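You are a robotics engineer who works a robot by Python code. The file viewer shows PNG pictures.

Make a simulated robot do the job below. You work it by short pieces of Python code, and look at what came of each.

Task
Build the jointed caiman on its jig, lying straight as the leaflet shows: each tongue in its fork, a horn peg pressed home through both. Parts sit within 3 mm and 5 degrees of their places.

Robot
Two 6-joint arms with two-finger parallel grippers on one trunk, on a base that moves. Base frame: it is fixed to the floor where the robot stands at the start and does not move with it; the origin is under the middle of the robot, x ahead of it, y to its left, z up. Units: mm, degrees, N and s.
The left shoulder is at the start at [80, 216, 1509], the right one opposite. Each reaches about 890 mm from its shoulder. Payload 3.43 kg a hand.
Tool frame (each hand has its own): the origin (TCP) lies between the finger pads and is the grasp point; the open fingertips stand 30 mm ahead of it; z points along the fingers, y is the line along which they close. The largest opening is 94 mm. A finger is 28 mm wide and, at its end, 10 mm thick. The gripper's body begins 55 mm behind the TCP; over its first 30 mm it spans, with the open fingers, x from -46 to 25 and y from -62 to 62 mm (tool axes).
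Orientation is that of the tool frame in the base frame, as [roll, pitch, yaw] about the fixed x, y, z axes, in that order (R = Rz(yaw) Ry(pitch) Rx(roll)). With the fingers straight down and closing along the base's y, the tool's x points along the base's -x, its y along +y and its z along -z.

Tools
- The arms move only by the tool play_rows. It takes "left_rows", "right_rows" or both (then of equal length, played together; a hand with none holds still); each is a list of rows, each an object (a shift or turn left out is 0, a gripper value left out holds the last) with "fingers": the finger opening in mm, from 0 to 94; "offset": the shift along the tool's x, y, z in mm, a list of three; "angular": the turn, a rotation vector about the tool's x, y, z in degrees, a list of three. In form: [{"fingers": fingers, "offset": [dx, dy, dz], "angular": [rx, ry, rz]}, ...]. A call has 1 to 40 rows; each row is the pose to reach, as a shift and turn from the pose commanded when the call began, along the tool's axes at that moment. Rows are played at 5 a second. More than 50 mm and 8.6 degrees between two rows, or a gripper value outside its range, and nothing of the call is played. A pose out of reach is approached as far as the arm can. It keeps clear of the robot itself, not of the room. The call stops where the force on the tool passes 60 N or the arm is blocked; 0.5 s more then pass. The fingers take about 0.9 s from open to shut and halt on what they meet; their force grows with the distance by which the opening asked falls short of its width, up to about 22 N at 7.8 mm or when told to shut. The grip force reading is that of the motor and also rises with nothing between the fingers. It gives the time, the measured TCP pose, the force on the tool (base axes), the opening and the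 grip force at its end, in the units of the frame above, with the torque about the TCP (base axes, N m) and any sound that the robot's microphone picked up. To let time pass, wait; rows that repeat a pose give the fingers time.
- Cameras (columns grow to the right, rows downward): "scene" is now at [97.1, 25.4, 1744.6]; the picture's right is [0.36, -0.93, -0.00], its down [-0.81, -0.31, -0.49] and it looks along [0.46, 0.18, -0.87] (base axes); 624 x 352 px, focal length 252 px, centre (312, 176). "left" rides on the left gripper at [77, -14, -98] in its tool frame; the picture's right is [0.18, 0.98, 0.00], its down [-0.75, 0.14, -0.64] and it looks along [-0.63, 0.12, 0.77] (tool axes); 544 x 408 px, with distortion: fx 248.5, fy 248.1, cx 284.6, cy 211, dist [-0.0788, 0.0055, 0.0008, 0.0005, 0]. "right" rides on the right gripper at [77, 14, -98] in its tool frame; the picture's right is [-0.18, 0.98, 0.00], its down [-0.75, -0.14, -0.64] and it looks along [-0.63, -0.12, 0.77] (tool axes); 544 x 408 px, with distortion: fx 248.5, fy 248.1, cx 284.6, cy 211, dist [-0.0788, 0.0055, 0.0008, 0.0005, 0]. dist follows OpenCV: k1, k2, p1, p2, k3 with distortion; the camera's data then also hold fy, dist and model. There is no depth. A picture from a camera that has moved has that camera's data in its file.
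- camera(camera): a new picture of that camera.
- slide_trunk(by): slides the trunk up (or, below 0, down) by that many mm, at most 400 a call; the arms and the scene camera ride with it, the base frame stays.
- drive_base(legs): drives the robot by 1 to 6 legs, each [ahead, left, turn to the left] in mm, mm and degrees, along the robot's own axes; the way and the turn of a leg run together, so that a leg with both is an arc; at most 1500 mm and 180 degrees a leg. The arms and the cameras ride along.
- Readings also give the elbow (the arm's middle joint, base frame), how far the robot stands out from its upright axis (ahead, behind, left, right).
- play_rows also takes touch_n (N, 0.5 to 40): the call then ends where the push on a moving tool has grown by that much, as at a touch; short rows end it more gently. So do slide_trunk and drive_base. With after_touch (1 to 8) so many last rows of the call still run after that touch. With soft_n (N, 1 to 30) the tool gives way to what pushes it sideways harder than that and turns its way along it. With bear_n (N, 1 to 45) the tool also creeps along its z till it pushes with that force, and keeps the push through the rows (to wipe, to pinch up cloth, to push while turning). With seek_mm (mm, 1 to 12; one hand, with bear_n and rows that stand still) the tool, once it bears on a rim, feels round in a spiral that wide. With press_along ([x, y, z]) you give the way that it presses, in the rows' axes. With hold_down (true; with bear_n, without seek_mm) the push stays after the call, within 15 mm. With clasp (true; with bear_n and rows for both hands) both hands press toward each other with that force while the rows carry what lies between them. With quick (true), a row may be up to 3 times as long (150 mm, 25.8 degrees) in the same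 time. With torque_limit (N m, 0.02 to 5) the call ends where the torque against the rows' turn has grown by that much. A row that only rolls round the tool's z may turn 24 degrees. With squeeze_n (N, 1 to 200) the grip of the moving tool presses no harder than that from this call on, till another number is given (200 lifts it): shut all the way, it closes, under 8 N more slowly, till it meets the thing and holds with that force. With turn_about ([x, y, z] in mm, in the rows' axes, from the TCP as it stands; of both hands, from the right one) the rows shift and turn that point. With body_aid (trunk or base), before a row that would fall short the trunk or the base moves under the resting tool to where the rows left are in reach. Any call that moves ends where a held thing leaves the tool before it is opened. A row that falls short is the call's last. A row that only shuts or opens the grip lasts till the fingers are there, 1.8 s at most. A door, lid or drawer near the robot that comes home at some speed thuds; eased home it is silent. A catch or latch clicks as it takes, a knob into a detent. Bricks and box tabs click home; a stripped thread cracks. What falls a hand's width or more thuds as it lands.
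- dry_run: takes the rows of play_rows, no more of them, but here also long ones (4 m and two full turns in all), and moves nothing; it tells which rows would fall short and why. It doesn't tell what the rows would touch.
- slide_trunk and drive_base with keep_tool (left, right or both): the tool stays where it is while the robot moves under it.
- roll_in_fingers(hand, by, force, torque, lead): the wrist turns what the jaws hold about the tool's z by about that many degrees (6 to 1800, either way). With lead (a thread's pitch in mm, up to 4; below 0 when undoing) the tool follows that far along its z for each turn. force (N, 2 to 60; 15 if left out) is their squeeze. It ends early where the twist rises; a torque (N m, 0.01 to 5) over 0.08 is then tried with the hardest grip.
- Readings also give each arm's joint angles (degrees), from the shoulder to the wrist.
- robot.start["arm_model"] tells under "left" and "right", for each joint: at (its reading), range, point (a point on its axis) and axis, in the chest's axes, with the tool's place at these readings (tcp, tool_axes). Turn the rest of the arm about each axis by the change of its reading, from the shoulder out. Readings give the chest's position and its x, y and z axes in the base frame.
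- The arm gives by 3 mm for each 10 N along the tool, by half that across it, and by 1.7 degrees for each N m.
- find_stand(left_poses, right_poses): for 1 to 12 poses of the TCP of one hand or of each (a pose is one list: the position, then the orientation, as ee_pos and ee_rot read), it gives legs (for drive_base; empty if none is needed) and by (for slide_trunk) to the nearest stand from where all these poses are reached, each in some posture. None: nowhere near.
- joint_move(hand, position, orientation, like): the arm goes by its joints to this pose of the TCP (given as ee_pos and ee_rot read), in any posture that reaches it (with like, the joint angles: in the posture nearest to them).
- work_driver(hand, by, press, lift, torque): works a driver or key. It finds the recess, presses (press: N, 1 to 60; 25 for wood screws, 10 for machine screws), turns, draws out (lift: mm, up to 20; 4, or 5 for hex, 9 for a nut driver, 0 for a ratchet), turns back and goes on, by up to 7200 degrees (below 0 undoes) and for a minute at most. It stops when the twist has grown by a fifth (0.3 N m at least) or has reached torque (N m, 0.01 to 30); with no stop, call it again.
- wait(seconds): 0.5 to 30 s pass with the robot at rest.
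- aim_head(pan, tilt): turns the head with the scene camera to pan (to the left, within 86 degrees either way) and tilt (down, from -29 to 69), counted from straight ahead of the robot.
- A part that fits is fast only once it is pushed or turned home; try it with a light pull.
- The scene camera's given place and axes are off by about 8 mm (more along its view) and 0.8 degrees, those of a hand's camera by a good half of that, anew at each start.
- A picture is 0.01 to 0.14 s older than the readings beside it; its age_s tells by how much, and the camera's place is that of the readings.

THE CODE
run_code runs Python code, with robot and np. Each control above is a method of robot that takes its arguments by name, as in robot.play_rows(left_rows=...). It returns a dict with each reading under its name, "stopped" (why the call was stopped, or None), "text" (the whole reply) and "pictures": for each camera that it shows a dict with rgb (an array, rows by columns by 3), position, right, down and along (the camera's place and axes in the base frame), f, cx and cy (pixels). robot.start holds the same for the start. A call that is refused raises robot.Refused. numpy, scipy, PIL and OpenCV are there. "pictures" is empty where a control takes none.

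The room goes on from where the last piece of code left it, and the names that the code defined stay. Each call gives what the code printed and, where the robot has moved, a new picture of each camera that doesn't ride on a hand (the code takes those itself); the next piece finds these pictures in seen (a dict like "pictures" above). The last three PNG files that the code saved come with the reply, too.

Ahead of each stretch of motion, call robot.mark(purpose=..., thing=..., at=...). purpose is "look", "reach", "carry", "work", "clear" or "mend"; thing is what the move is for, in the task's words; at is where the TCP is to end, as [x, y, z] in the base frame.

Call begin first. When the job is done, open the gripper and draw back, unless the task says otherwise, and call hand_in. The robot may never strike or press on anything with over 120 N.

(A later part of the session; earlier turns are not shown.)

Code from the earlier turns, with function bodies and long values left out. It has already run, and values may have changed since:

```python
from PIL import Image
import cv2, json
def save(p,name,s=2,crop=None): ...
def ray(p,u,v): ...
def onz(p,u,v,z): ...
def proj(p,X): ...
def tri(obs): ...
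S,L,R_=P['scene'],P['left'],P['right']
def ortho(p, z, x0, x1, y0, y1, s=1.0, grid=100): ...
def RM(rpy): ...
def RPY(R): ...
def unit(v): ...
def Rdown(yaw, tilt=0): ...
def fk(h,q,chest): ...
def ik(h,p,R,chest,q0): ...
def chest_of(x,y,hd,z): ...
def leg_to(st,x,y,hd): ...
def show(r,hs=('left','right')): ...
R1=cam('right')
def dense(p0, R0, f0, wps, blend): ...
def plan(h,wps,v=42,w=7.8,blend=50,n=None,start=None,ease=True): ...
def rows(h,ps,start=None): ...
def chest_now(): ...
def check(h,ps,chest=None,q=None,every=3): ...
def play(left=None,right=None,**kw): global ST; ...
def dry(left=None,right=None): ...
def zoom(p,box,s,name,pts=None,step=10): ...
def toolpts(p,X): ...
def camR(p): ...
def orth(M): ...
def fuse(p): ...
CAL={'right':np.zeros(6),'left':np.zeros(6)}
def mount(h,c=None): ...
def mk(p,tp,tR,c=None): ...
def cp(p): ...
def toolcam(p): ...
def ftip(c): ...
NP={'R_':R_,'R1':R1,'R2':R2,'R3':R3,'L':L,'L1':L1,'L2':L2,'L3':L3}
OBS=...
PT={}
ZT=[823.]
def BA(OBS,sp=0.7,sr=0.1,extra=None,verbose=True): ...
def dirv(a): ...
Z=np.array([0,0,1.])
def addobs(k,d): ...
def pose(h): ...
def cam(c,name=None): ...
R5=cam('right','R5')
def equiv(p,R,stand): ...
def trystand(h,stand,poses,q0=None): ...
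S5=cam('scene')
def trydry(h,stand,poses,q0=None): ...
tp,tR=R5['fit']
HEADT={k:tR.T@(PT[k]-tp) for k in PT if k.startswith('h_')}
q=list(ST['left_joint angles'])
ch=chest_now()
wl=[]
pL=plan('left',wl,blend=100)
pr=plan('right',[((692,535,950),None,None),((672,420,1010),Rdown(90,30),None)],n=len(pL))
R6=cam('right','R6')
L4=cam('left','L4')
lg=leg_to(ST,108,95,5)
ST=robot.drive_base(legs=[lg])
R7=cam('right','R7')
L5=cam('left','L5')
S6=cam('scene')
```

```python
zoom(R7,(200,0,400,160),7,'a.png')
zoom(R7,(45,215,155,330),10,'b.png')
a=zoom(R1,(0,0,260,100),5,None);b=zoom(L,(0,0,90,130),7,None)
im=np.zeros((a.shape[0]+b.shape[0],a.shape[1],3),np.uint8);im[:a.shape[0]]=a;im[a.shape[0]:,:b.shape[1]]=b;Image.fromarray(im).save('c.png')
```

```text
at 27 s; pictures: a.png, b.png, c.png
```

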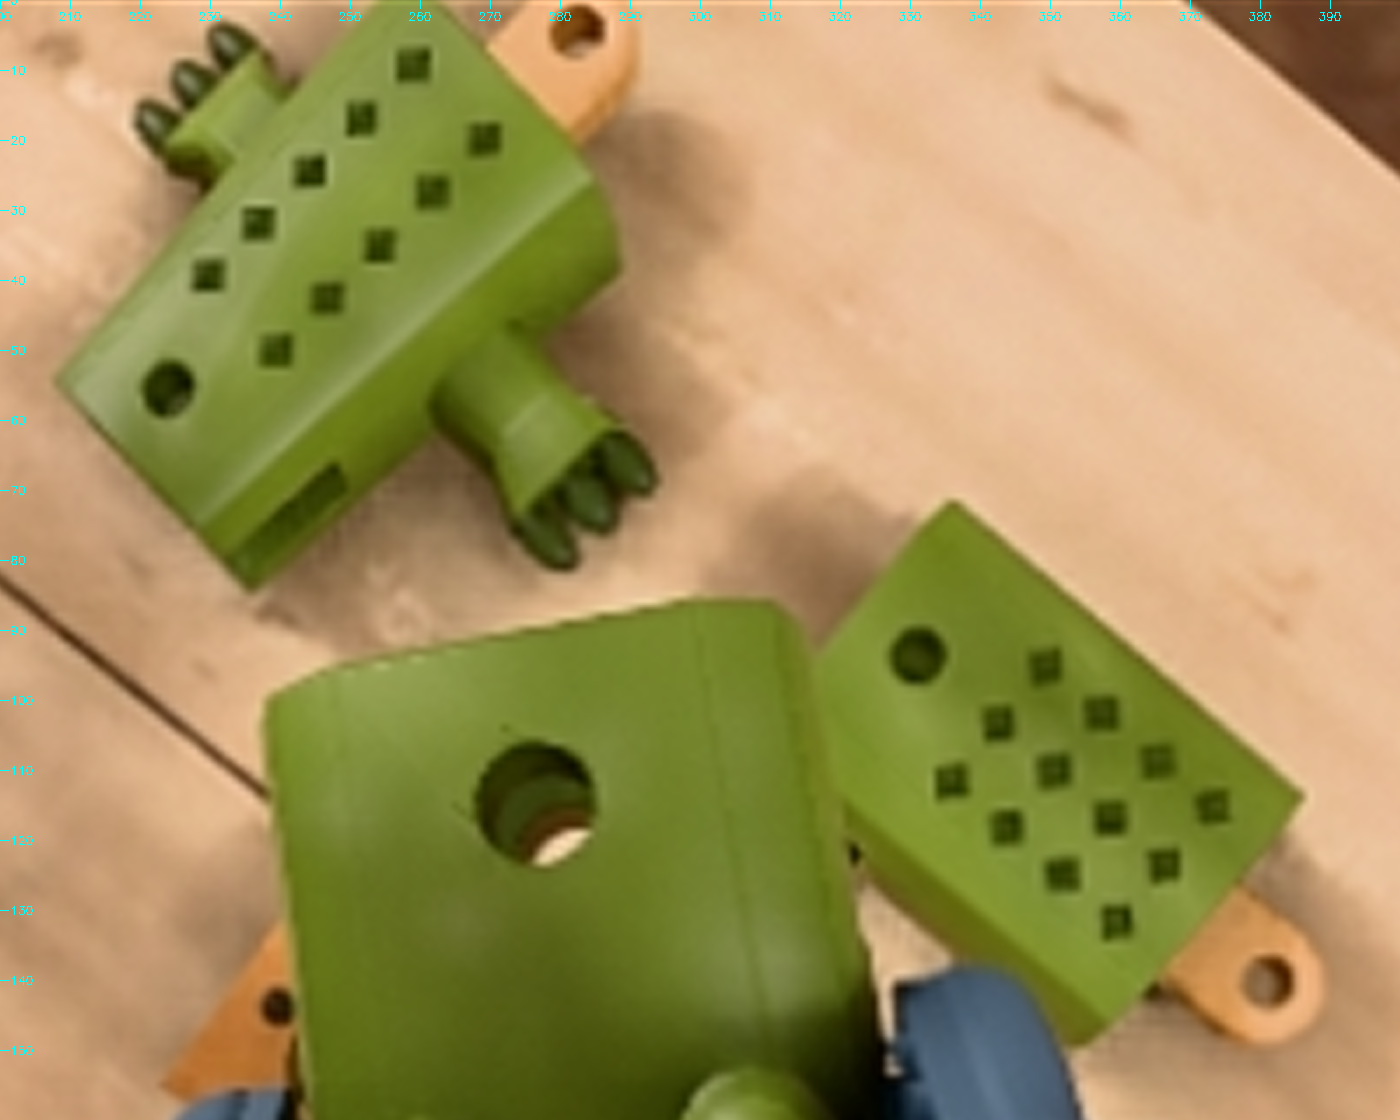

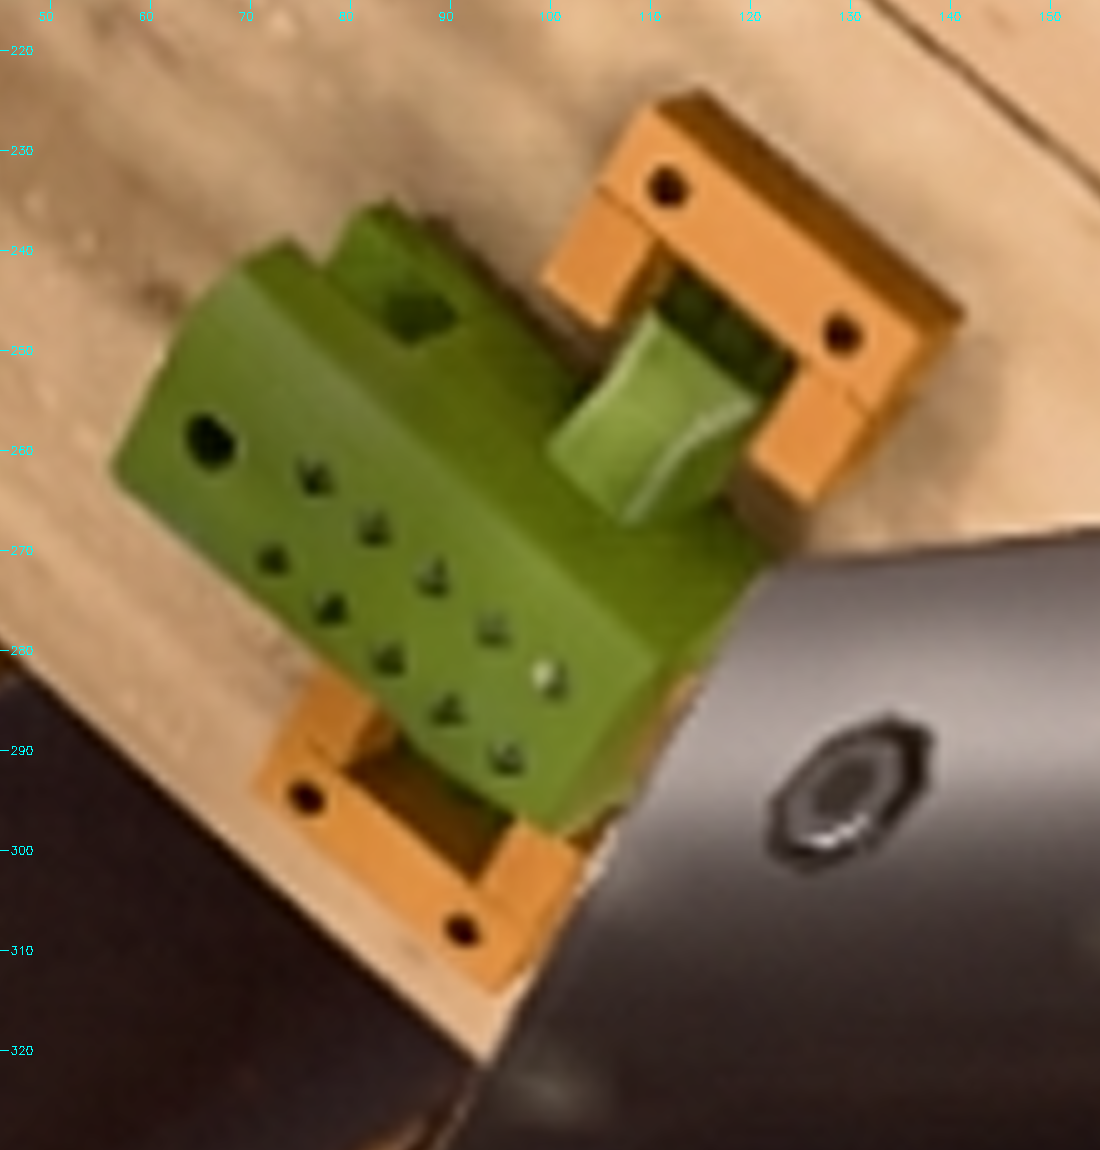

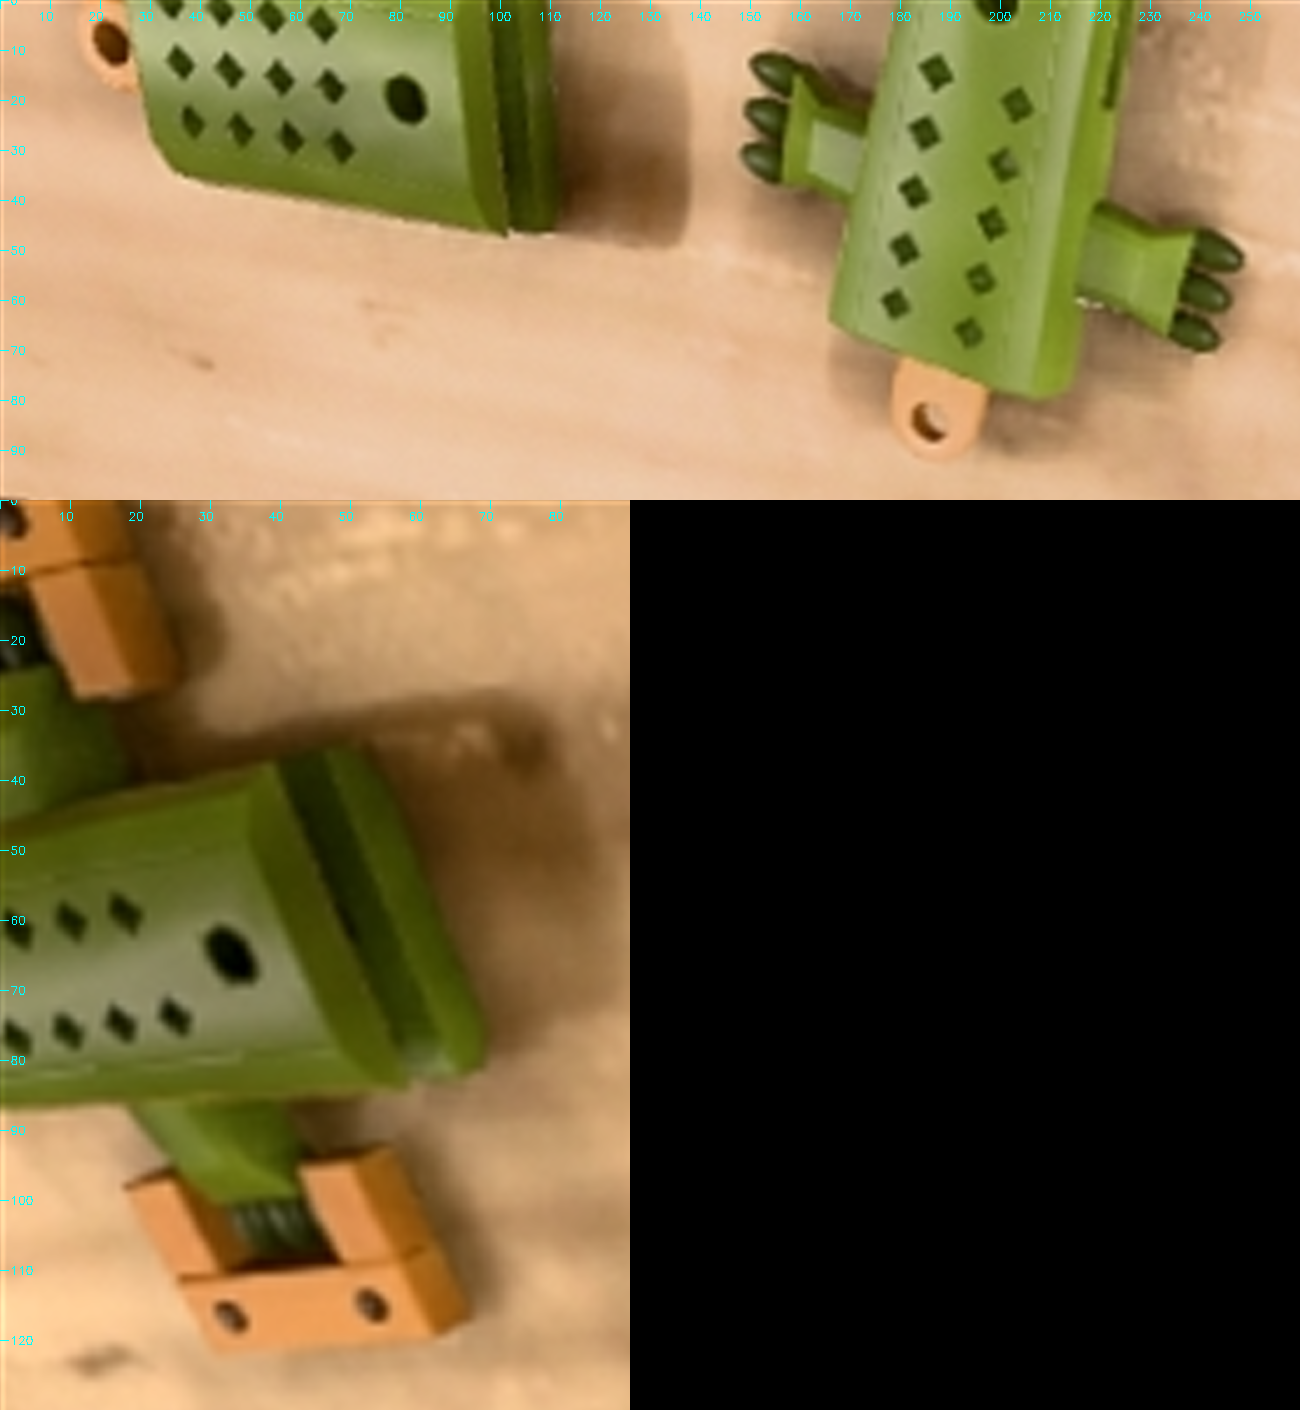

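```python
def zz(o,s,d): return {k:(o[0]+v[0]/s,o[1]+v[1]/s) for k,v in d.items()}
addobs('R7',zz((200,0),7,{'hp_tongue':(577,30),'hp_l1':(413,63),'hp_l3':(309,171),'hp_l5':(208,274),'hp_r1':(484,138),'hp_r3':(379,245),'hp_r5':(275,351),
 'b_hole':(917,655),'b_tongue':(1269,981),'b_f1':(1045,665),'b_f4':(1212,806),'b_m1':(998,723),'b_m4':(1164,864),'b_n1':(951,781)}))
addobs('R1',zz((0,0),5,{'hp_tongue':(930,420),'hp_r5':(935,73),'hp_r3':(914,191),'hp_r1':(895,304),'hp_l5':(1017,103),'hp_l3':(992,223),'hp_l1':(968,332),
 'b_hole':(406,100),'b_tongue':(110,43),'b_f1':(341,148),'b_f4':(192,122),'b_m1':(332,87),'b_m4':(180,63),'b_n1':(322,24)}))
addobs('R7',zz((45,215),10,{'c_hole':(210,441),'j_fl':(667,187),'j_fr':(841,334),'j_nl':(307,797)}))
addobs('L',zz((0,-500/7),7,{'c_hole':(231,955),'j_fl':(372,1305),'j_fr':(231,1316),'j_nl':(12,523)}))
addobs('R6',{'t_lback':(226.2,120.0),'t_lfront':(99.5,158.7)})
D=BA(OBS)
for k in PT:
    if k[:2] in('hp','b_','c_','j_'): print(k,PT[k])
def ang(a,b): d=np.array(b)-a;return np.degrees(np.arctan2(d[1],d[0]))
print('jig',ang(PT['j_nl'],PT['j_fl']),ang(PT['j_fr'],PT['j_fl']))
q=cp(R7);print('plank',ang(onz(q,200,82.3,821),onz(q,238,114.3,821)),ang(onz(q,118,18,821),onz(q,238,114.3,821)),'far edge',ang(onz(q,369,0,821),onz(q,521,138.5,821)))
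q=cp(L);print('plank',ang(onz(q,0,140.3,821),onz(q,380,131.3,821)))
Image.fromarray(ortho(cp(R7),821,250,950,-250,450,1.7,50)).save('a.png')
```

```text
cal R [-4.39 -3.27  1.76  0.19  0.32 -0.02] +- [0.47 0.4  0.58 0.12 0.09 0.09] 
cal L [-0.16 -6.81  3.67  0.14  0.01 -0.08] 
table 819.31 +- 1.23 tips [-0.24 -0.68 -0.47  0.39 -0.11 -0.24  0.94  0.87] [ 0.12 -0.52 -0.03  0.67  0.6  -0.82 -0.8   0.76]
L 8 rms 0.17 max 0.50 dpose [ 0.17 -0.3   0.13 -0.06  0.01  0.  ]
L1 3 rms 0.22 max 0.45 dpose [-0.06  0.15 -0.38  0.05  0.04  0.01]
R1 17 rms 0.10 max 0.28 dpose [-0.39  0.03 -0.04  0.    0.03  0.06]
R2 12 rms 0.30 max 0.99 dpose [ 0.22 -0.09 -0.36 -0.02 -0.03 -0.05]
R3 13 rms 0.09 max 0.22 dpose [ 0.04  0.29  0.51  0.04  0.01 -0.03]
R4 8 rms 0.12 max 0.26 dpose [ 0.22 -0.17  0.31  0.01 -0.    0.03]
R5 6 rms 0.08 max 0.13 dpose [ 0.22  0.15 -0.42 -0.02 -0.01 -0.02]
R6 2 rms 0.43 max 0.68 dpose [-0.43 -0.07  0.45  0.01  0.06  0.06]
R7 18 rms 0.15 max 0.64 dpose [-0.32  0.17 -0.35  0.01 -0.01 -0.02]
R_ 1 rms 0.26 max 0.34 dpose [ 0.32 -0.17  0.16  0.01 -0.04 -0.06]
b_tongue [800.23 -78.81 838.38]
hp_tongue [811.63 106.22 838.09]
hp_l1 [786.32 112.91 850.96]
hp_l3 [764.43 112.25 850.12]
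hp_l5 [742.36 111.34 850.52]
hp_r1 [787.12  97.19 850.33]
hp_r3 [764.97  96.19 850.25]
hp_r5 [743.15  95.32 850.33]
b_hole [786.54  -5.13 850.39]
b_f1 [800.43 -18.77 849.94]
b_f4 [806.45 -51.36 849.91]
b_m1 [789.53 -20.84 849.99]
b_m4 [795.64 -53.47 850.01]
b_n1 [778.58 -22.94 850.35]
c_hole [386.56  72.16 850.82]
j_fl [454.37  57.32 828.69]
j_fr [460.2   25.72 828.61]
j_nl [329.2   34.28 829.48]
jig 10.427895843501934 100.45092545012864
plank -80.68976513647621 -79.81387019039859 far edge -79.24042665936132
plank 100.65315335548108
at 27 s; pictures: a.png
```

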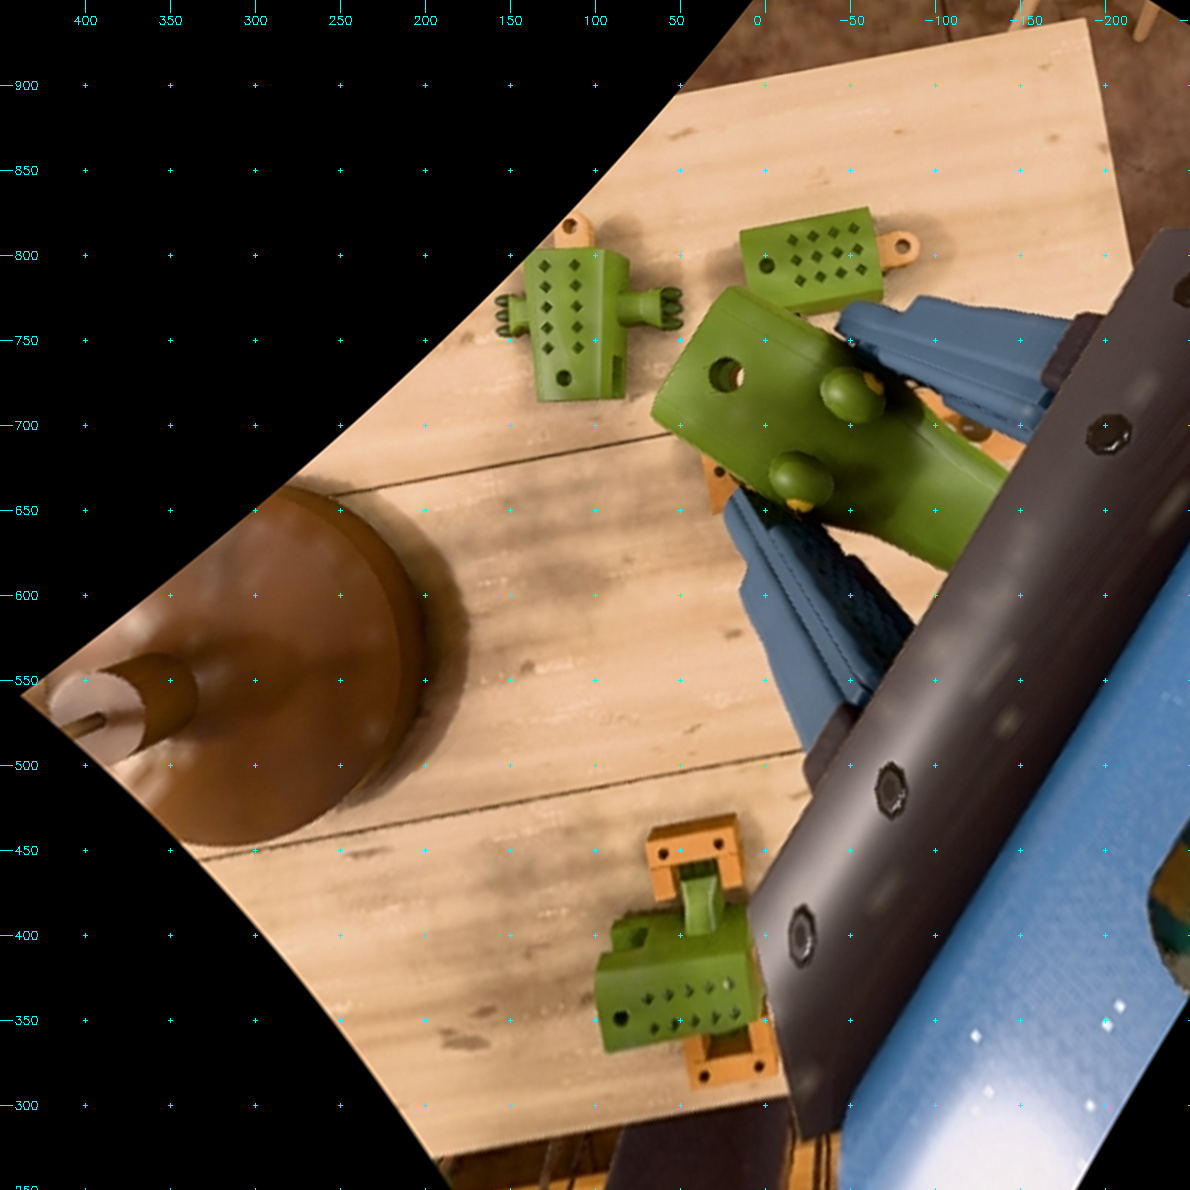

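```python
AX=100.43;A=dirv(AX);B=dirv(AX-90)
ct=PT['c_hole']-87*A
Rh=Rdown(AX,30);pre=ct-(42.9+42)*A;pre[2]=871
pr=plan('right',[((575,-95,915),Rdown(85,30),None),(pre,Rh,None)],v=38,blend=70)
check('right',pr,every=1);dry(right=pr)
```

```text
0 p [ 692.  -57. 1004.] q [   9.   19.    0.  102.   28. -104.  126.] err 0.0 elbow [ 349. -122. 1053.] wrist [ 641. -145. 1181.]
1 p [672. -63. 988.] q [  10.   16.    0.  103.   29. -105.  120.] err 0.0 elbow [ 332. -124. 1046.] wrist [ 627. -156. 1166.]
2 p [644. -72. 967.] q [  13.   12.    0.  104.   31. -107.  113.] err 0.0 elbow [ 311. -126. 1039.] wrist [ 610. -169. 1145.]
3 p [616. -81. 946.] q [  15.    9.    0.  104.   32. -108.  105.] err 0.0 elbow [ 290. -126. 1033.] wrist [ 592. -181. 1124.]
4 p [586. -88. 928.] q [  16.    6.    0.  105.   32. -110.   97.] err 0.0 elbow [ 269. -125. 1028.] wrist [ 572. -190. 1106.]
5 p [554. -93. 913.] q [  18.    2.    0.  107.   32. -111.   91.] err 0.0 elbow [ 245. -121. 1024.] wrist [ 549. -195. 1090.]
6 p [521. -95. 900.] q [  20.   -3.    0.  109.   32. -112.   85.] err 0.0 elbow [ 218. -115. 1021.] wrist [ 521. -198. 1078.]
7 p [486. -96. 890.] q [  21.   -7.    0.  112.   31. -113.   80.] err 0.0 elbow [ 190. -107. 1020.] wrist [ 493. -198. 1068.]
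8 p [452. -96. 880.] q [  23.  -12.    0.  115.   30. -114.   74.] err 0.0 elbow [ 163.  -98. 1022.] wrist [ 464. -198. 1058.]
9 p [426. -97. 873.] q [  24.  -15.    0.  116.   29. -114.   69.] err 0.0 elbow [ 143.  -90. 1025.] wrist [ 443. -198. 1051.]
10 p [418. -97. 871.] q [  25.  -16.    0.  117.   28. -114.   68.] err 0.0 elbow [ 137.  -87. 1026.] wrist [ 436. -198. 1049.]
DRY: every row is in reach
at 27 s; pictures: scene
```

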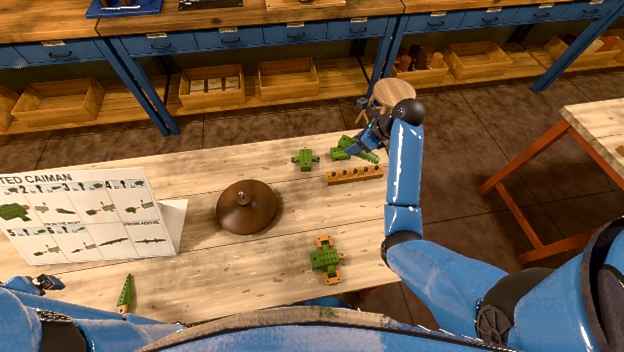

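```python
robot.mark(purpose="carry",thing="caiman's head",at=list(pre))
play(right=pr)
R8=cam('right','R8');save(R8,'a.png',2.5)
zoom(R8,(190,0,350,140),8,'b.png')
```

```text
t 29.1 stopped: None base [102.0, 101.9, 4.5] chest z 1383.7
right [419.4, -98.7, 872.0] [-179.7, -30.4, 100.6] F [-0.1, -0.6, -0.9] T [-0.01, 0.02, 0.01] open 47.2 grip 22.0 q [24.8, -15.6, 0.0, 116.7, 28.4, -115.2, 68.0] elbow [138.1, -93.3, 1021.9]
>> right joints allow a turn about the tool's z of: [100.0, -240.0]
at 29 s; pictures: scene, a.png, b.png
```

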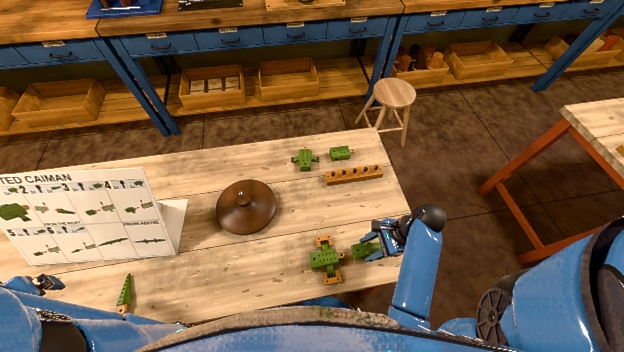

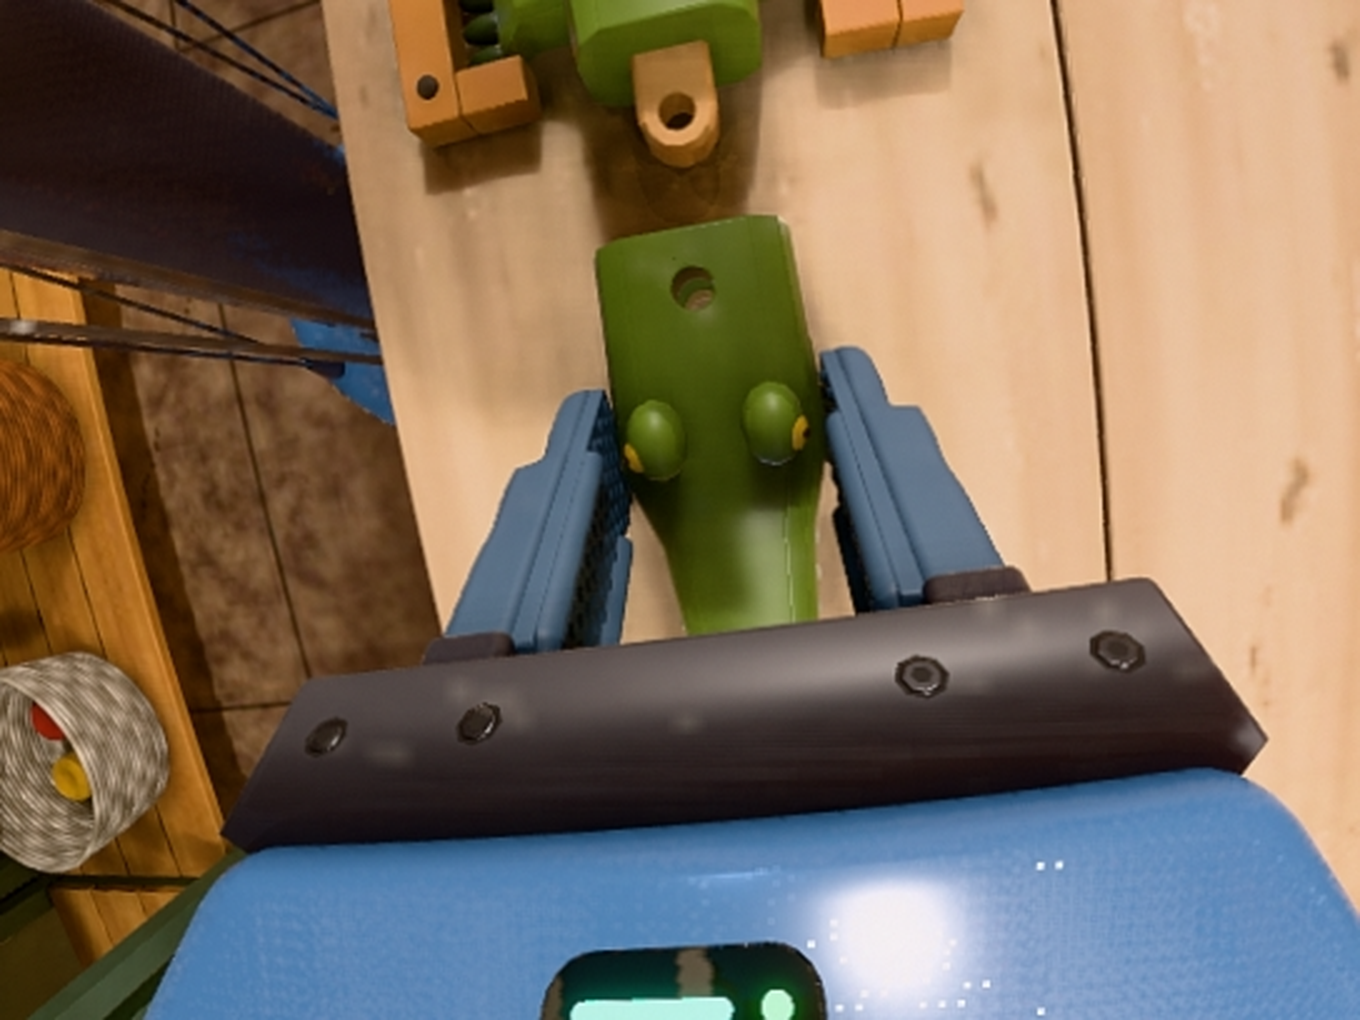

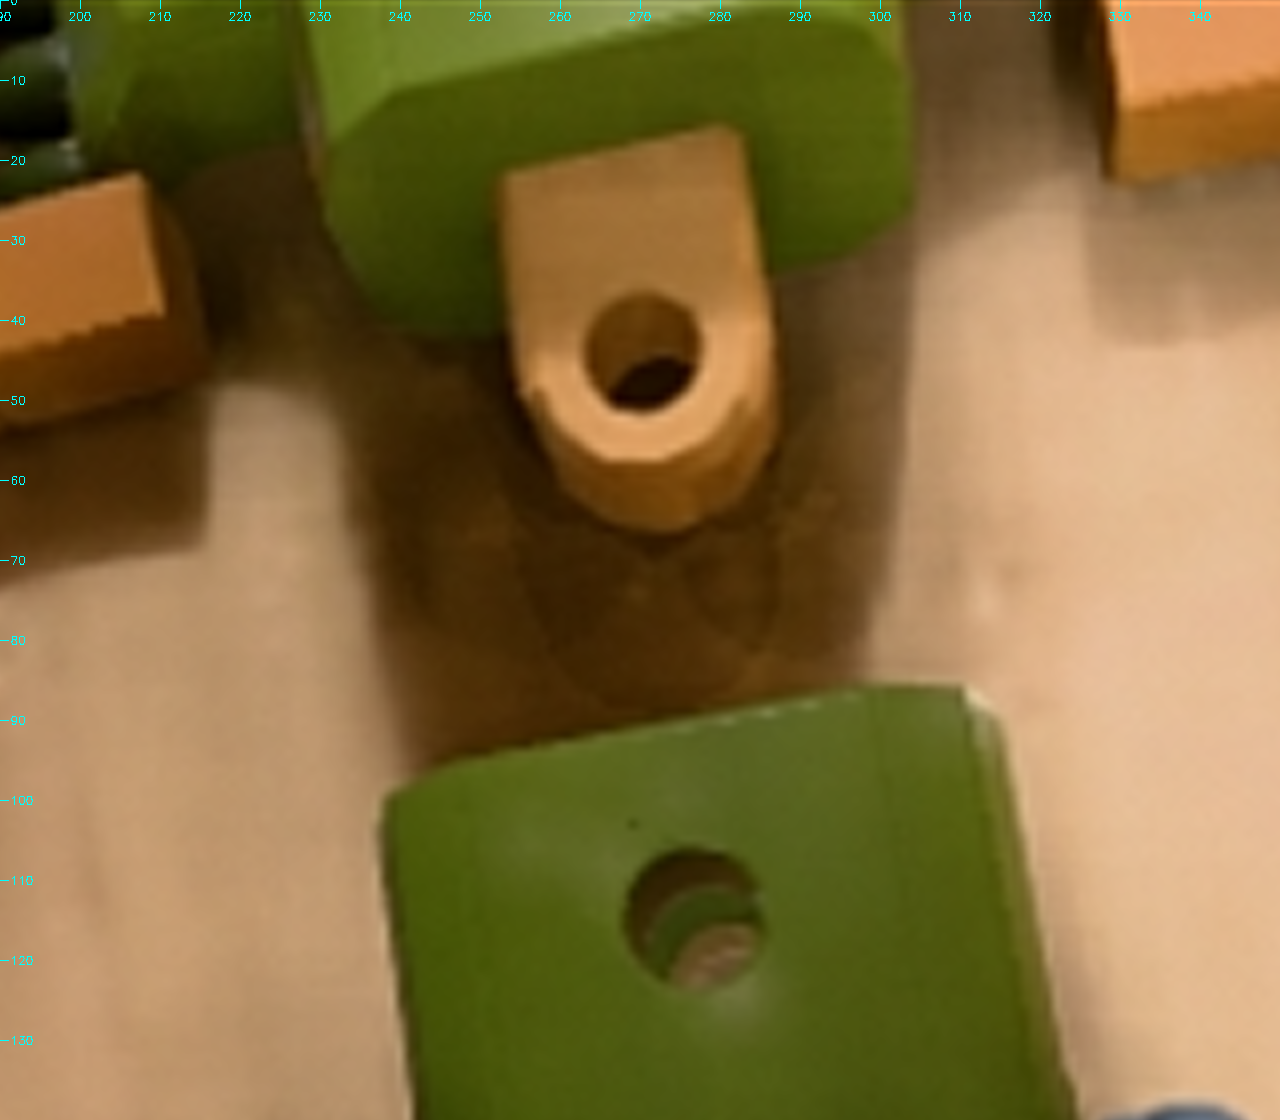

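```python
def blob(p,uv,r=4,it=4):
    # darkness-weighted centre of a small dark spot
    g=p['rgb'].astype(float)[...,:2].mean(2);u,v=uv
    for _ in range(it):
        x0,y0=int(round(u)),int(round(v));ys,xs=np.mgrid[max(0,y0-r-2):min(g.shape[0],y0+r+3),max(0,x0-r-2):min(g.shape[1],x0+r+3)]
        w=g[ys,xs];d=np.hypot(xs-u,ys-v);bg=np.median(w[(d>r)&(d<r+2)]);lo=np.percentile(w[d<r],10)
        wt=np.clip((bg-w)/(bg-lo+1e-6)*1.6-0.3,0,1)*(d<=r)
        u,v=(wt*xs).sum()/wt.sum(),(wt*ys).sum()/wt.sum()
    return (float(u),float(v))
def patch(p,c,half,s,z=None):
    z=ZT[0] if z is None else z
    return ortho(cp(p),z,c[0]-half,c[0]+half,c[1]-half,c[1]+half,s,0)
def woodmask(im):
    f=im.astype(float);r,g,b=f[...,0],f[...,1],f[...,2]
    return (r>g*1.08)&(g>b*1.05)&(r>95)&(b>r*0.33)
def hp(im,s):
    g=np.log(im.astype(np.float32).mean(2)+10);return cv2.GaussianBlur(g,(0,0),0.9*s)-cv2.GaussianBlur(g,(0,0),4*s)
TP={}
def tablematch(k,refs,n=14,s=1.5,half=16,sr=6,thr=0.72):
    # match wood marks on the table between picture k and earlier pictures
    p=NP[k];c0=cp(p)['position'];H=260
    I=patch(p,c0,H,s);M=cv2.erode(woodmask(I).astype(np.uint8),np.ones((int(2*(half+2)*s),)*2,np.uint8));Hh=hp(I,s);cnt=0
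    for rk in refs:
        J=patch(NP[rk],c0,H,s);MJ=cv2.erode(woodmask(J).astype(np.uint8),np.ones((int(2*(half+2)*s),)*2,np.uint8));HJ=hp(J,s)
        m=M&MJ;b=int((half+sr+1)*s)+1;m[:b]=0;m[-b:]=0;m[:,:b]=0;m[:,-b:]=0
        cs=cv2.goodFeaturesToTrack(HJ,n,0.12,25*s,mask=m,blockSize=int(9*s))
        if cs is None: continue
        h=int(half*s);e=int(sr*s);ok=0
        for (x,y), in cs.astype(int):
            T=HJ[y-h:y+h+1,x-h:x+h+1];W=Hh[y-h-e:y+h+e+1,x-h-e:x+h+e+1]
            Rr=cv2.matchTemplate(W,T,cv2.TM_CCOEFF_NORMED);j,i=np.unravel_index(Rr.argmax(),Rr.shape)
            if Rr.max()<thr or min(i,j)==0 or max(i,j)==2*e: continue
            g=np.array([(Rr[j,i+1]-Rr[j,i-1])/2,(Rr[j+1,i]-Rr[j-1,i])/2])
            xy=(Rr[j+1,i+1]+Rr[j-1,i-1]-Rr[j+1,i-1]-Rr[j-1,i+1])/4
            Hs=np.array([[Rr[j,i+1]+Rr[j,i-1]-2*Rr[j,i],xy],[xy,Rr[j+1,i]+Rr[j-1,i]-2*Rr[j,i]]])
            if np.linalg.eigvalsh(-Hs)[0]<0.008: continue
            dx,dy=np.array([i-e,j-e])-np.linalg.solve(Hs,g)
            Xr=np.array([c0[0]+H-y/s,c0[1]+H-x/s,ZT[0]]);Xk=Xr-np.array([dy/s,dx/s,0])
            nme='t_%s_%s_%d'%(k,rk,ok);OBS[nme]={rk:tuple(proj(cp(NP[rk]),Xr)[0]),k:tuple(proj(cp(p),Xk)[0])};ok+=1
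            print('  ',rk,Xr[:2].round(),'d',(Xk-Xr)[:2].round(1),'ncc %.2f'%Rr.max())
tablematch('R8',['R7','L','R_'])
tablematch('R7',['R1','L'])
addobs('R8',{'j_nr':blob(R8,(170.5,34.5),6)});addobs('R7',{'j_nr':(91.2,308.0)})
print(OBS['j_nr'])
```

```text
L [477. -12.] d [ 2.8 -4.6] ncc 0.94
   R1 [874. -76.] d [ 0.  -2.5] ncc 0.96
   R1 [845. -33.] d [ 0.6 -2.6] ncc 0.88
   R1 [821.  53.] d [-0.4 -2.6] ncc 0.83
   L [552. 140.] d [ 5.  -2.9] ncc 0.97
   L [615.  85.] d [ 5.6 -3.3] ncc 0.95
   L [521.  80.] d [ 4.6 -3.2] ncc 0.96
   L [516.  45.] d [ 4.5 -3.4] ncc 0.96
{'R8': (170.6223434419455, 34.621154641755965), 'R7': (91.2, 308.0)}
at 29 s; pictures: none, as the robot has not moved
```

```python
tablematch('R2',['R1','R3'],thr=.8);tablematch('R4',['R3','R5'],thr=.8);tablematch('R6',['R2','L','R1'],thr=.8)
D=BA(OBS)
for k in ('h_hole','tr_hole','tr_tongue','b_tongue','hp_tongue','b_hole','c_hole','j_fl','j_fr','j_nl','j_nr','tt_tongue'): print(k,PT[k])
zt=np.mean([PT[k][2] for k in('b_tongue','hp_tongue')])
ct=onz(cp(R8),270.4,43.9,zt);print('tongue',ct,np.linalg.norm((ct-PT['c_hole'])[:2]),ang(ct,PT['c_hole']))
print('jig',ang(PT['j_nl'],PT['j_fl']),ang(PT['j_nr'],PT['j_fr']))
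```

```text
R1 [750. 491.] d [-0.3  1.1] ncc 0.97
   R1 [734. 518.] d [-0.5  1.1] ncc 0.94
   R1 [762. 527.] d [-0.3  1.1] ncc 0.94
   R1 [657. 499.] d [-0.6  1.3] ncc 0.96
   R1 [728. 452.] d [-0.5  1.8] ncc 0.93
   R1 [764. 600.] d [-0.9  1. ] ncc 0.90
   R1 [778. 563.] d [-0.6  1.1] ncc 0.89
   R1 [752. 562.] d [-0.4  1.1] ncc 0.97
   R3 [750. 493.] d [ 0.2 -0.7] ncc 0.99
   R3 [656. 594.] d [-0.3  0. ] ncc 0.98
   R3 [733. 518.] d [ 0.1 -0.5] ncc 0.97
   R3 [761. 528.] d [ 0.4 -0.4] ncc 0.94
   R3 [657. 501.] d [-0.3 -0.6] ncc 0.97
   R3 [726. 476.] d [ 0.1 -0.7] ncc 0.98
   R3 [777. 564.] d [ 0.4 -0.1] ncc 0.90
   R3 [750. 563.] d [ 0.2 -0.2] ncc 0.97
   R5 [610. 766.] d [-0.2  0.3] ncc 0.94
   R2 [750. 492.] d [-0.3  0.7] ncc 0.98
   R2 [560. 499.] d [0.2 1.3] ncc 0.95
   R2 [655. 594.] d [-0.1  0.1] ncc 0.98
   R2 [733. 517.] d [-0.2  0.6] ncc 0.97
   R2 [779. 550.] d [-0.4  0.3] ncc 0.96
   R2 [761. 528.] d [-0.3  0.4] ncc 0.96
   R2 [789. 515.] d [-0.4  0.4] ncc 0.95
   L [559. 496.] d [3.  3.4] ncc 0.94
   R1 [751. 492.] d [-0.6  1.8] ncc 0.99
   R1 [734. 518.] d [-0.7  1.6] ncc 0.91
   R1 [761. 527.] d [-0.7  1.6] ncc 0.96
   R1 [778. 563.] d [-0.9  1.4] ncc 0.87
   R1 [752. 562.] d [-0.6  1.4] ncc 0.97
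cal R [-4.5  -3.46  1.68  0.25  0.38 -0.03] +- [0.44 0.35 0.55 0.11 0.08 0.08] 
cal L [ 0.02 -6.89  3.76  0.06  0.05 -0.19] 
table 817.45 +- 0.76 tips [-0.2  -0.68 -0.46  0.4  -0.08 -0.3   0.93  0.86] [ 0.14 -0.61 -0.08  0.54  0.53 -0.61 -0.94  0.88]
L 14 rms 0.29 max 1.15 dpose [ 0.34 -0.33  0.43 -0.12 -0.03  0.05]
L1 3 rms 0.34 max 0.75 dpose [-0.54  0.16 -0.73  0.08  0.1  -0.02]
R1 33 rms 0.09 max 0.30 dpose [-0.29 -0.18  0.16 -0.04  0.01  0.02]
R2 35 rms 0.20 max 0.96 dpose [ 0.13 -0.01 -0.53 -0.02 -0.03 -0.04]
R3 21 rms 0.07 max 0.19 dpose [ 0.08  0.15  0.57  0.04 -0.01 -0.02]
R4 9 rms 0.12 max 0.27 dpose [ 0.35 -0.09  0.28  0.01 -0.    0.03]
R5 7 rms 0.07 max 0.13 dpose [ 0.41  0.26 -0.43 -0.02 -0.01 -0.03]
R6 15 rms 0.16 max 0.66 dpose [-0.29 -0.48  0.11 -0.03  0.02  0.06]
R7 26 rms 0.13 max 0.52 dpose [-0.45  0.34 -0.39  0.03 -0.02  0.01]
R8 2 rms 0.05 max 0.08 dpose [-0.16  0.28  0.21  0.01  0.01 -0.  ]
R_ 1 rms 0.37 max 0.53 dpose [ 0.41 -0.11  0.32  0.03 -0.06 -0.06]
h_hole [720.71 650.79 851.52]
tr_hole [663.91 713.92 851.79]
tr_tongue [665.34 791.11 837.21]
b_tongue [800.01 -78.53 839.3 ]
hp_tongue [811.28 106.11 839.24]
b_hole [786.31  -4.94 851.52]
c_hole [387.85  71.74 851.44]
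j_fl [455.65  57.08 829.61]
j_fr [461.55  25.57 829.64]
j_nl [330.63  33.82 830.13]
j_nr [335.62   1.85 830.06]
tt_tongue [250.56 592.26 835.69]
tongue [403.42 -11.44 839.27] 84.62496620749411 100.60364198164865
jig 10.538346844540577 10.668761800105688
at 29 s; pictures: none, as the robot has not moved
```

```python
AX=100.55;A=dirv(AX);B=dirv(AX-90)
tp,tR=R5['fit']
HEADT={k:tR.T@(PT[k]-tp) for k in PT if k.startswith('h_')}
nm=(PT['h_nL']+PT['h_nR'])/2;hy=ang(nm,PT['h_hole'])
Rh=RM([0,0,AX-hy])@tR;print(RPY(Rh),tp,HEADT['h_hole'])
T=np.array([ct[0],ct[1],PT['h_hole'][2]])-Rh@HEADT['h_hole'];print(T,pose('right')[0])
T[2]-=1.0
pr=plan('right',[(T-29*A,Rh,None),(T,Rh,None)],v=5,blend=4,ease=False)
robot.mark(purpose="carry",thing="caiman's head",at=list(T))
play(right=pr,touch_n=10)
R9=cam('right','R9');save(R9,'a.png',2.5);zoom(R9,(200,20,350,150),8,'b.png');print(fuse(R9)[0])
```

```text
[179.95 -29.8  100.44] [710.55 609.18 860.35] [32.78 -0.19 28.95]
[411.35 -53.53 860.35] [419.32 -99.41 872.12]
t 31.7 stopped: None base [102.0, 101.9, 4.5] chest z 1383.6
right [411.2, -54.0, 859.3] [179.9, -29.6, 100.1] F [-0.9, -1.4, 1.3] T [-0.14, -0.01, 0.0] open 47.2 grip 21.7 q [14.7, -19.4, 0.0, 117.7, 28.9, -107.1, 76.0] elbow [112.4, -97.4, 1028.1]
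>> right joints allow a turn about the tool's z of: [90.0, -240.0]
[410.89 -53.98 859.76]
at 32 s; pictures: scene, a.png, b.png
```

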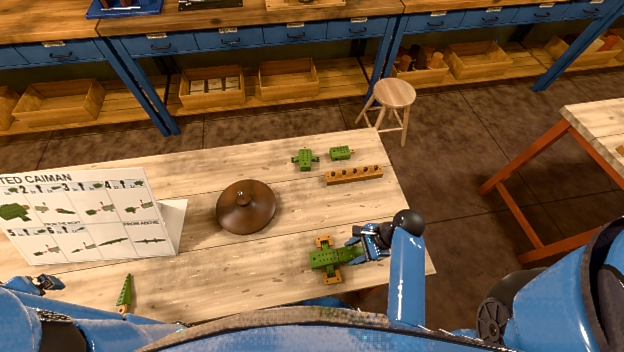

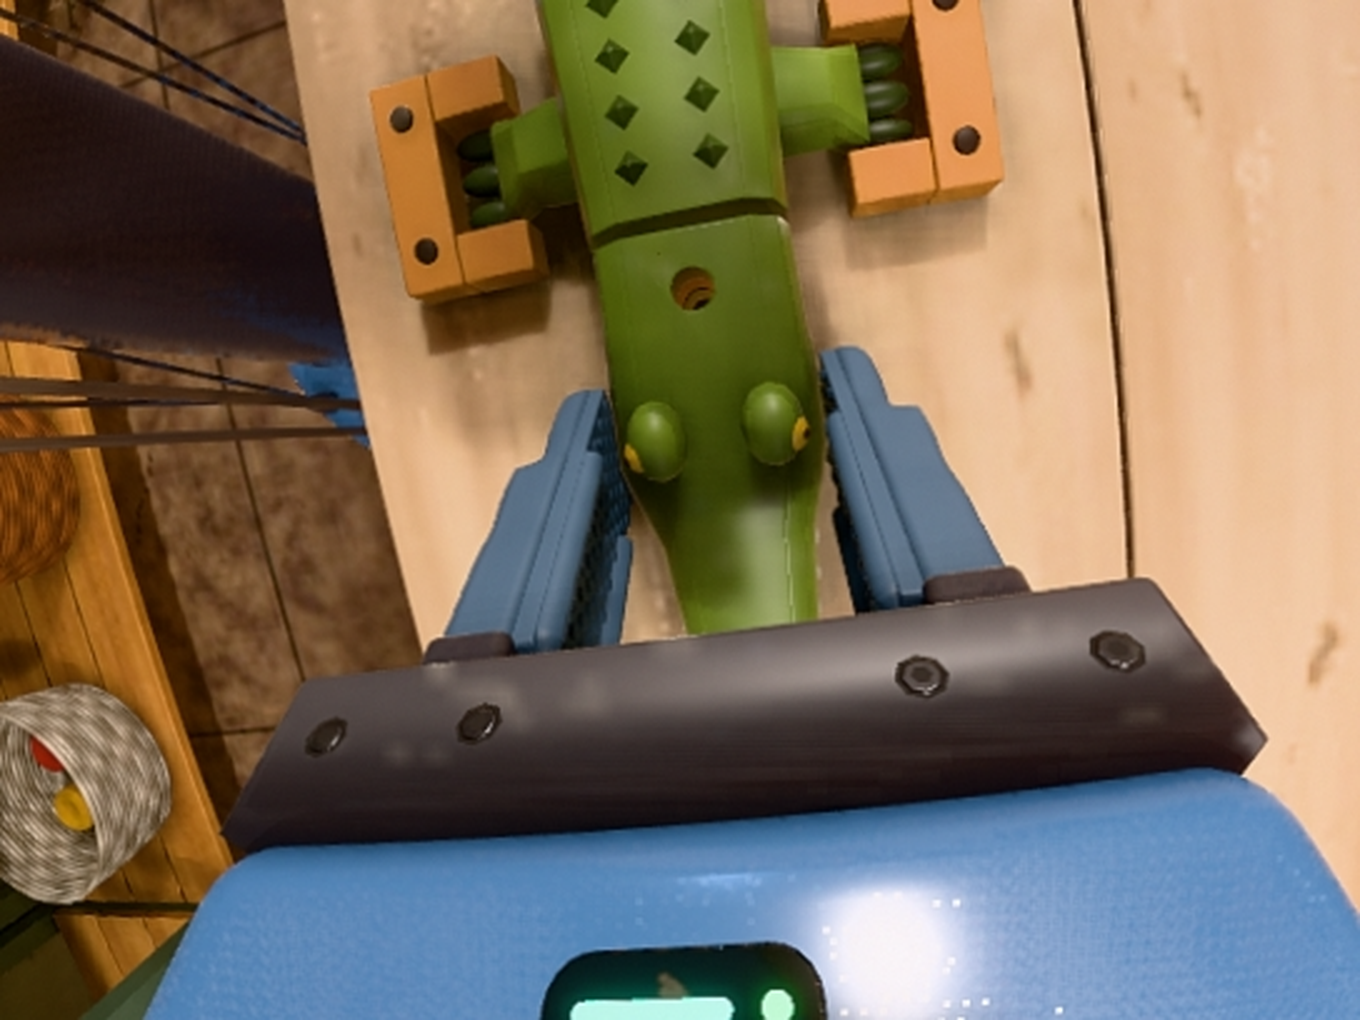

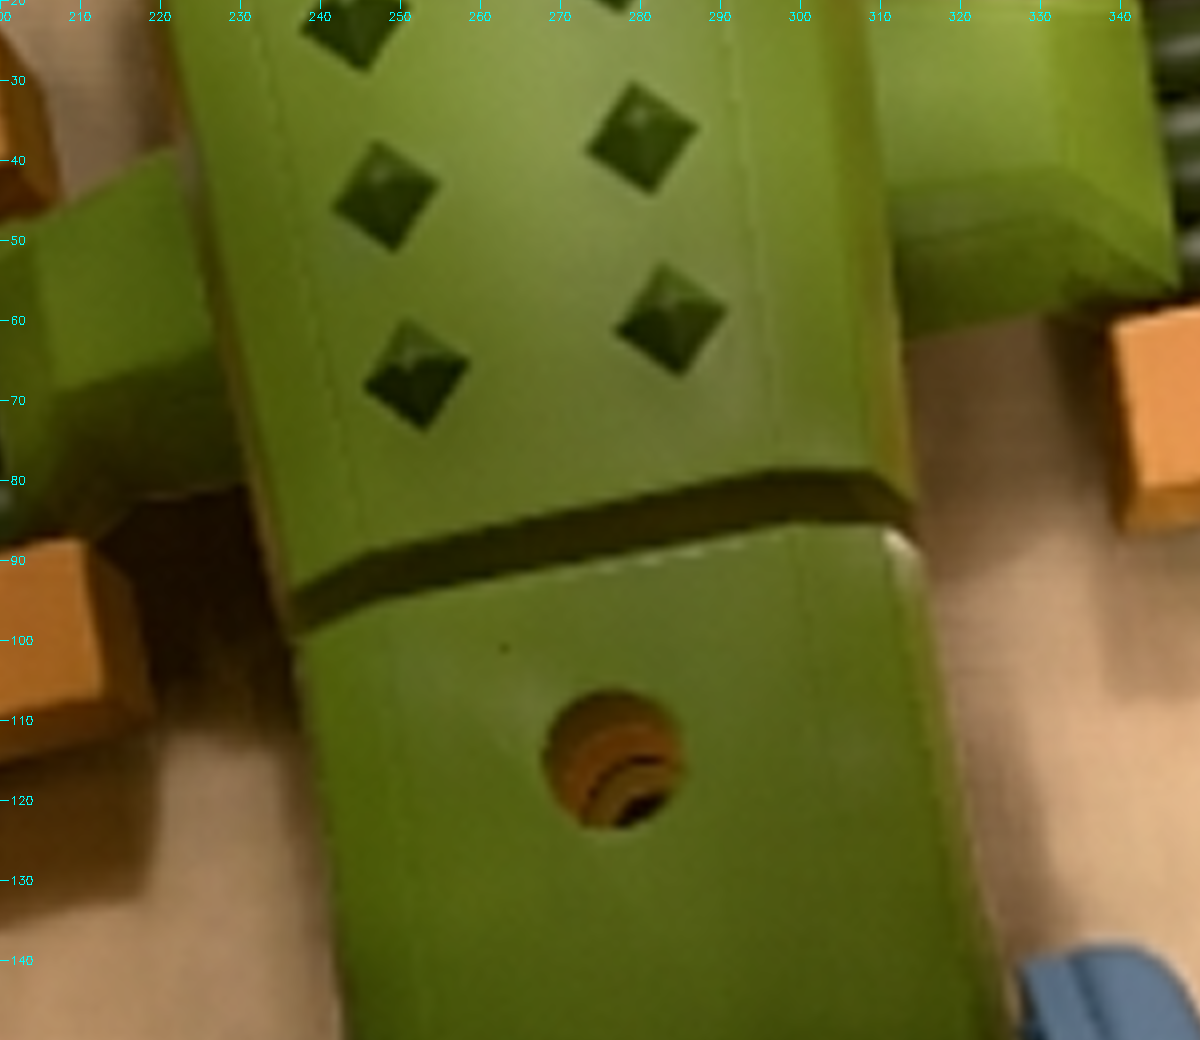

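```python
addobs('R9',{'j_nl':blob(R9,(160.2,47.3),6),'j_nr':blob(R9,(170.2,100.2),6),'j_fr':blob(R9,(386.2,55.8),7)})
addobs('R9',zz((200,20),8,{'c_n1':(416,375),'c_f1':(670,320),'c_n2':(386,197),'c_f2':(641,138)}))
addobs('R7',zz((45,215),10,{'c_n1':(506,761),'c_n2':(447,712),'c_f2':(493,633)}))
addobs('R9',{'c_f1':OBS['c_f1']['R9']});del OBS['c_f1']
tablematch('R9',['R8','R7'],thr=.8)
addobs('R8',{'t_k1':(394.2,77.5)});addobs('R9',{'t_k1':(407.8,144.5)});del OBS['t_k1']
D=BA(OBS,verbose=False);print(ZT,CAL['right'],{k:np.abs(D[k][2]).max().round(2) for k in('R7','R8','R9')})
zt=np.mean([PT[k][2] for k in('b_tongue','hp_tongue')]);ZTOP=np.mean([PT[k][2] for k in('h_hole','b_hole','c_hole','tr_hole')]);print(zt,ZTOP)
ct=onz(cp(R8),270.4,43.9,zt)
hh=onz(cp(R9),276.6,114.8,ZTOP);print('tongue',ct,'head hole',hh,'along',(hh-ct)@A,'side',(hh-ct)@B)
q=cp(R9);cm=(onz(q,252,66.9,ZTOP)+onz(q,283.75,60,ZTOP))/2;print('chest mid side',(cm-ct)@B,(cm-hh)@B)
print('jig',ang(PT['j_nl'],PT['j_fl']),ang(PT['j_nr'],PT['j_fr']),'head yaw',RPY(R9['fit'][1]),R9['fit'][0])
th=np.linspace(0,2*np.pi,24,endpoint=False)
def circ(c,r,z): return np.stack([c[0]+r*np.cos(th),c[1]+r*np.sin(th),np.full(24,z)],1)
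im=zoom(R9,(260,100,295,130),28,None)
for c,r_,z,col in((hh,4.5,ZTOP,(255,0,0)),(hh,4.5,zt+.6,(0,255,255)),(ct,4.4,zt,(255,255,0))):
    for u,v in proj(q,circ(c,r_,z)): cv2.circle(im,(int((u-260)*28),int((v-100)*28)),2,col,-1)
Image.fromarray(im).save('a.png')
```

```text
R8 [483. -27.] d [ 0.2 -0.4] ncc 0.98
   R7 [520.  42.] d [ 0.8 -0.8] ncc 0.95
   R7 [537.  20.] d [ 0.7 -0.3] ncc 0.98
[np.float64(817.5957101967791)] [-4.49 -3.42  1.77  0.23  0.38 -0.04] {'R7': np.float64(0.32), 'R8': np.float64(0.13), 'R9': np.float64(0.2)}
839.2206294768657 851.5346428622536
tongue [403.52 -11.51 839.22] head hole [403.66 -11.95 851.53] along -0.45313654415118615 side 0.05821678521298484
chest mid side -0.05932637551753871 -0.11754316073052314
jig 10.681741275630921 10.570745768279243 head yaw [179.84 -29.56 100.1 ] [410.91 -53.74 859.39]
at 32 s; pictures: a.png
```

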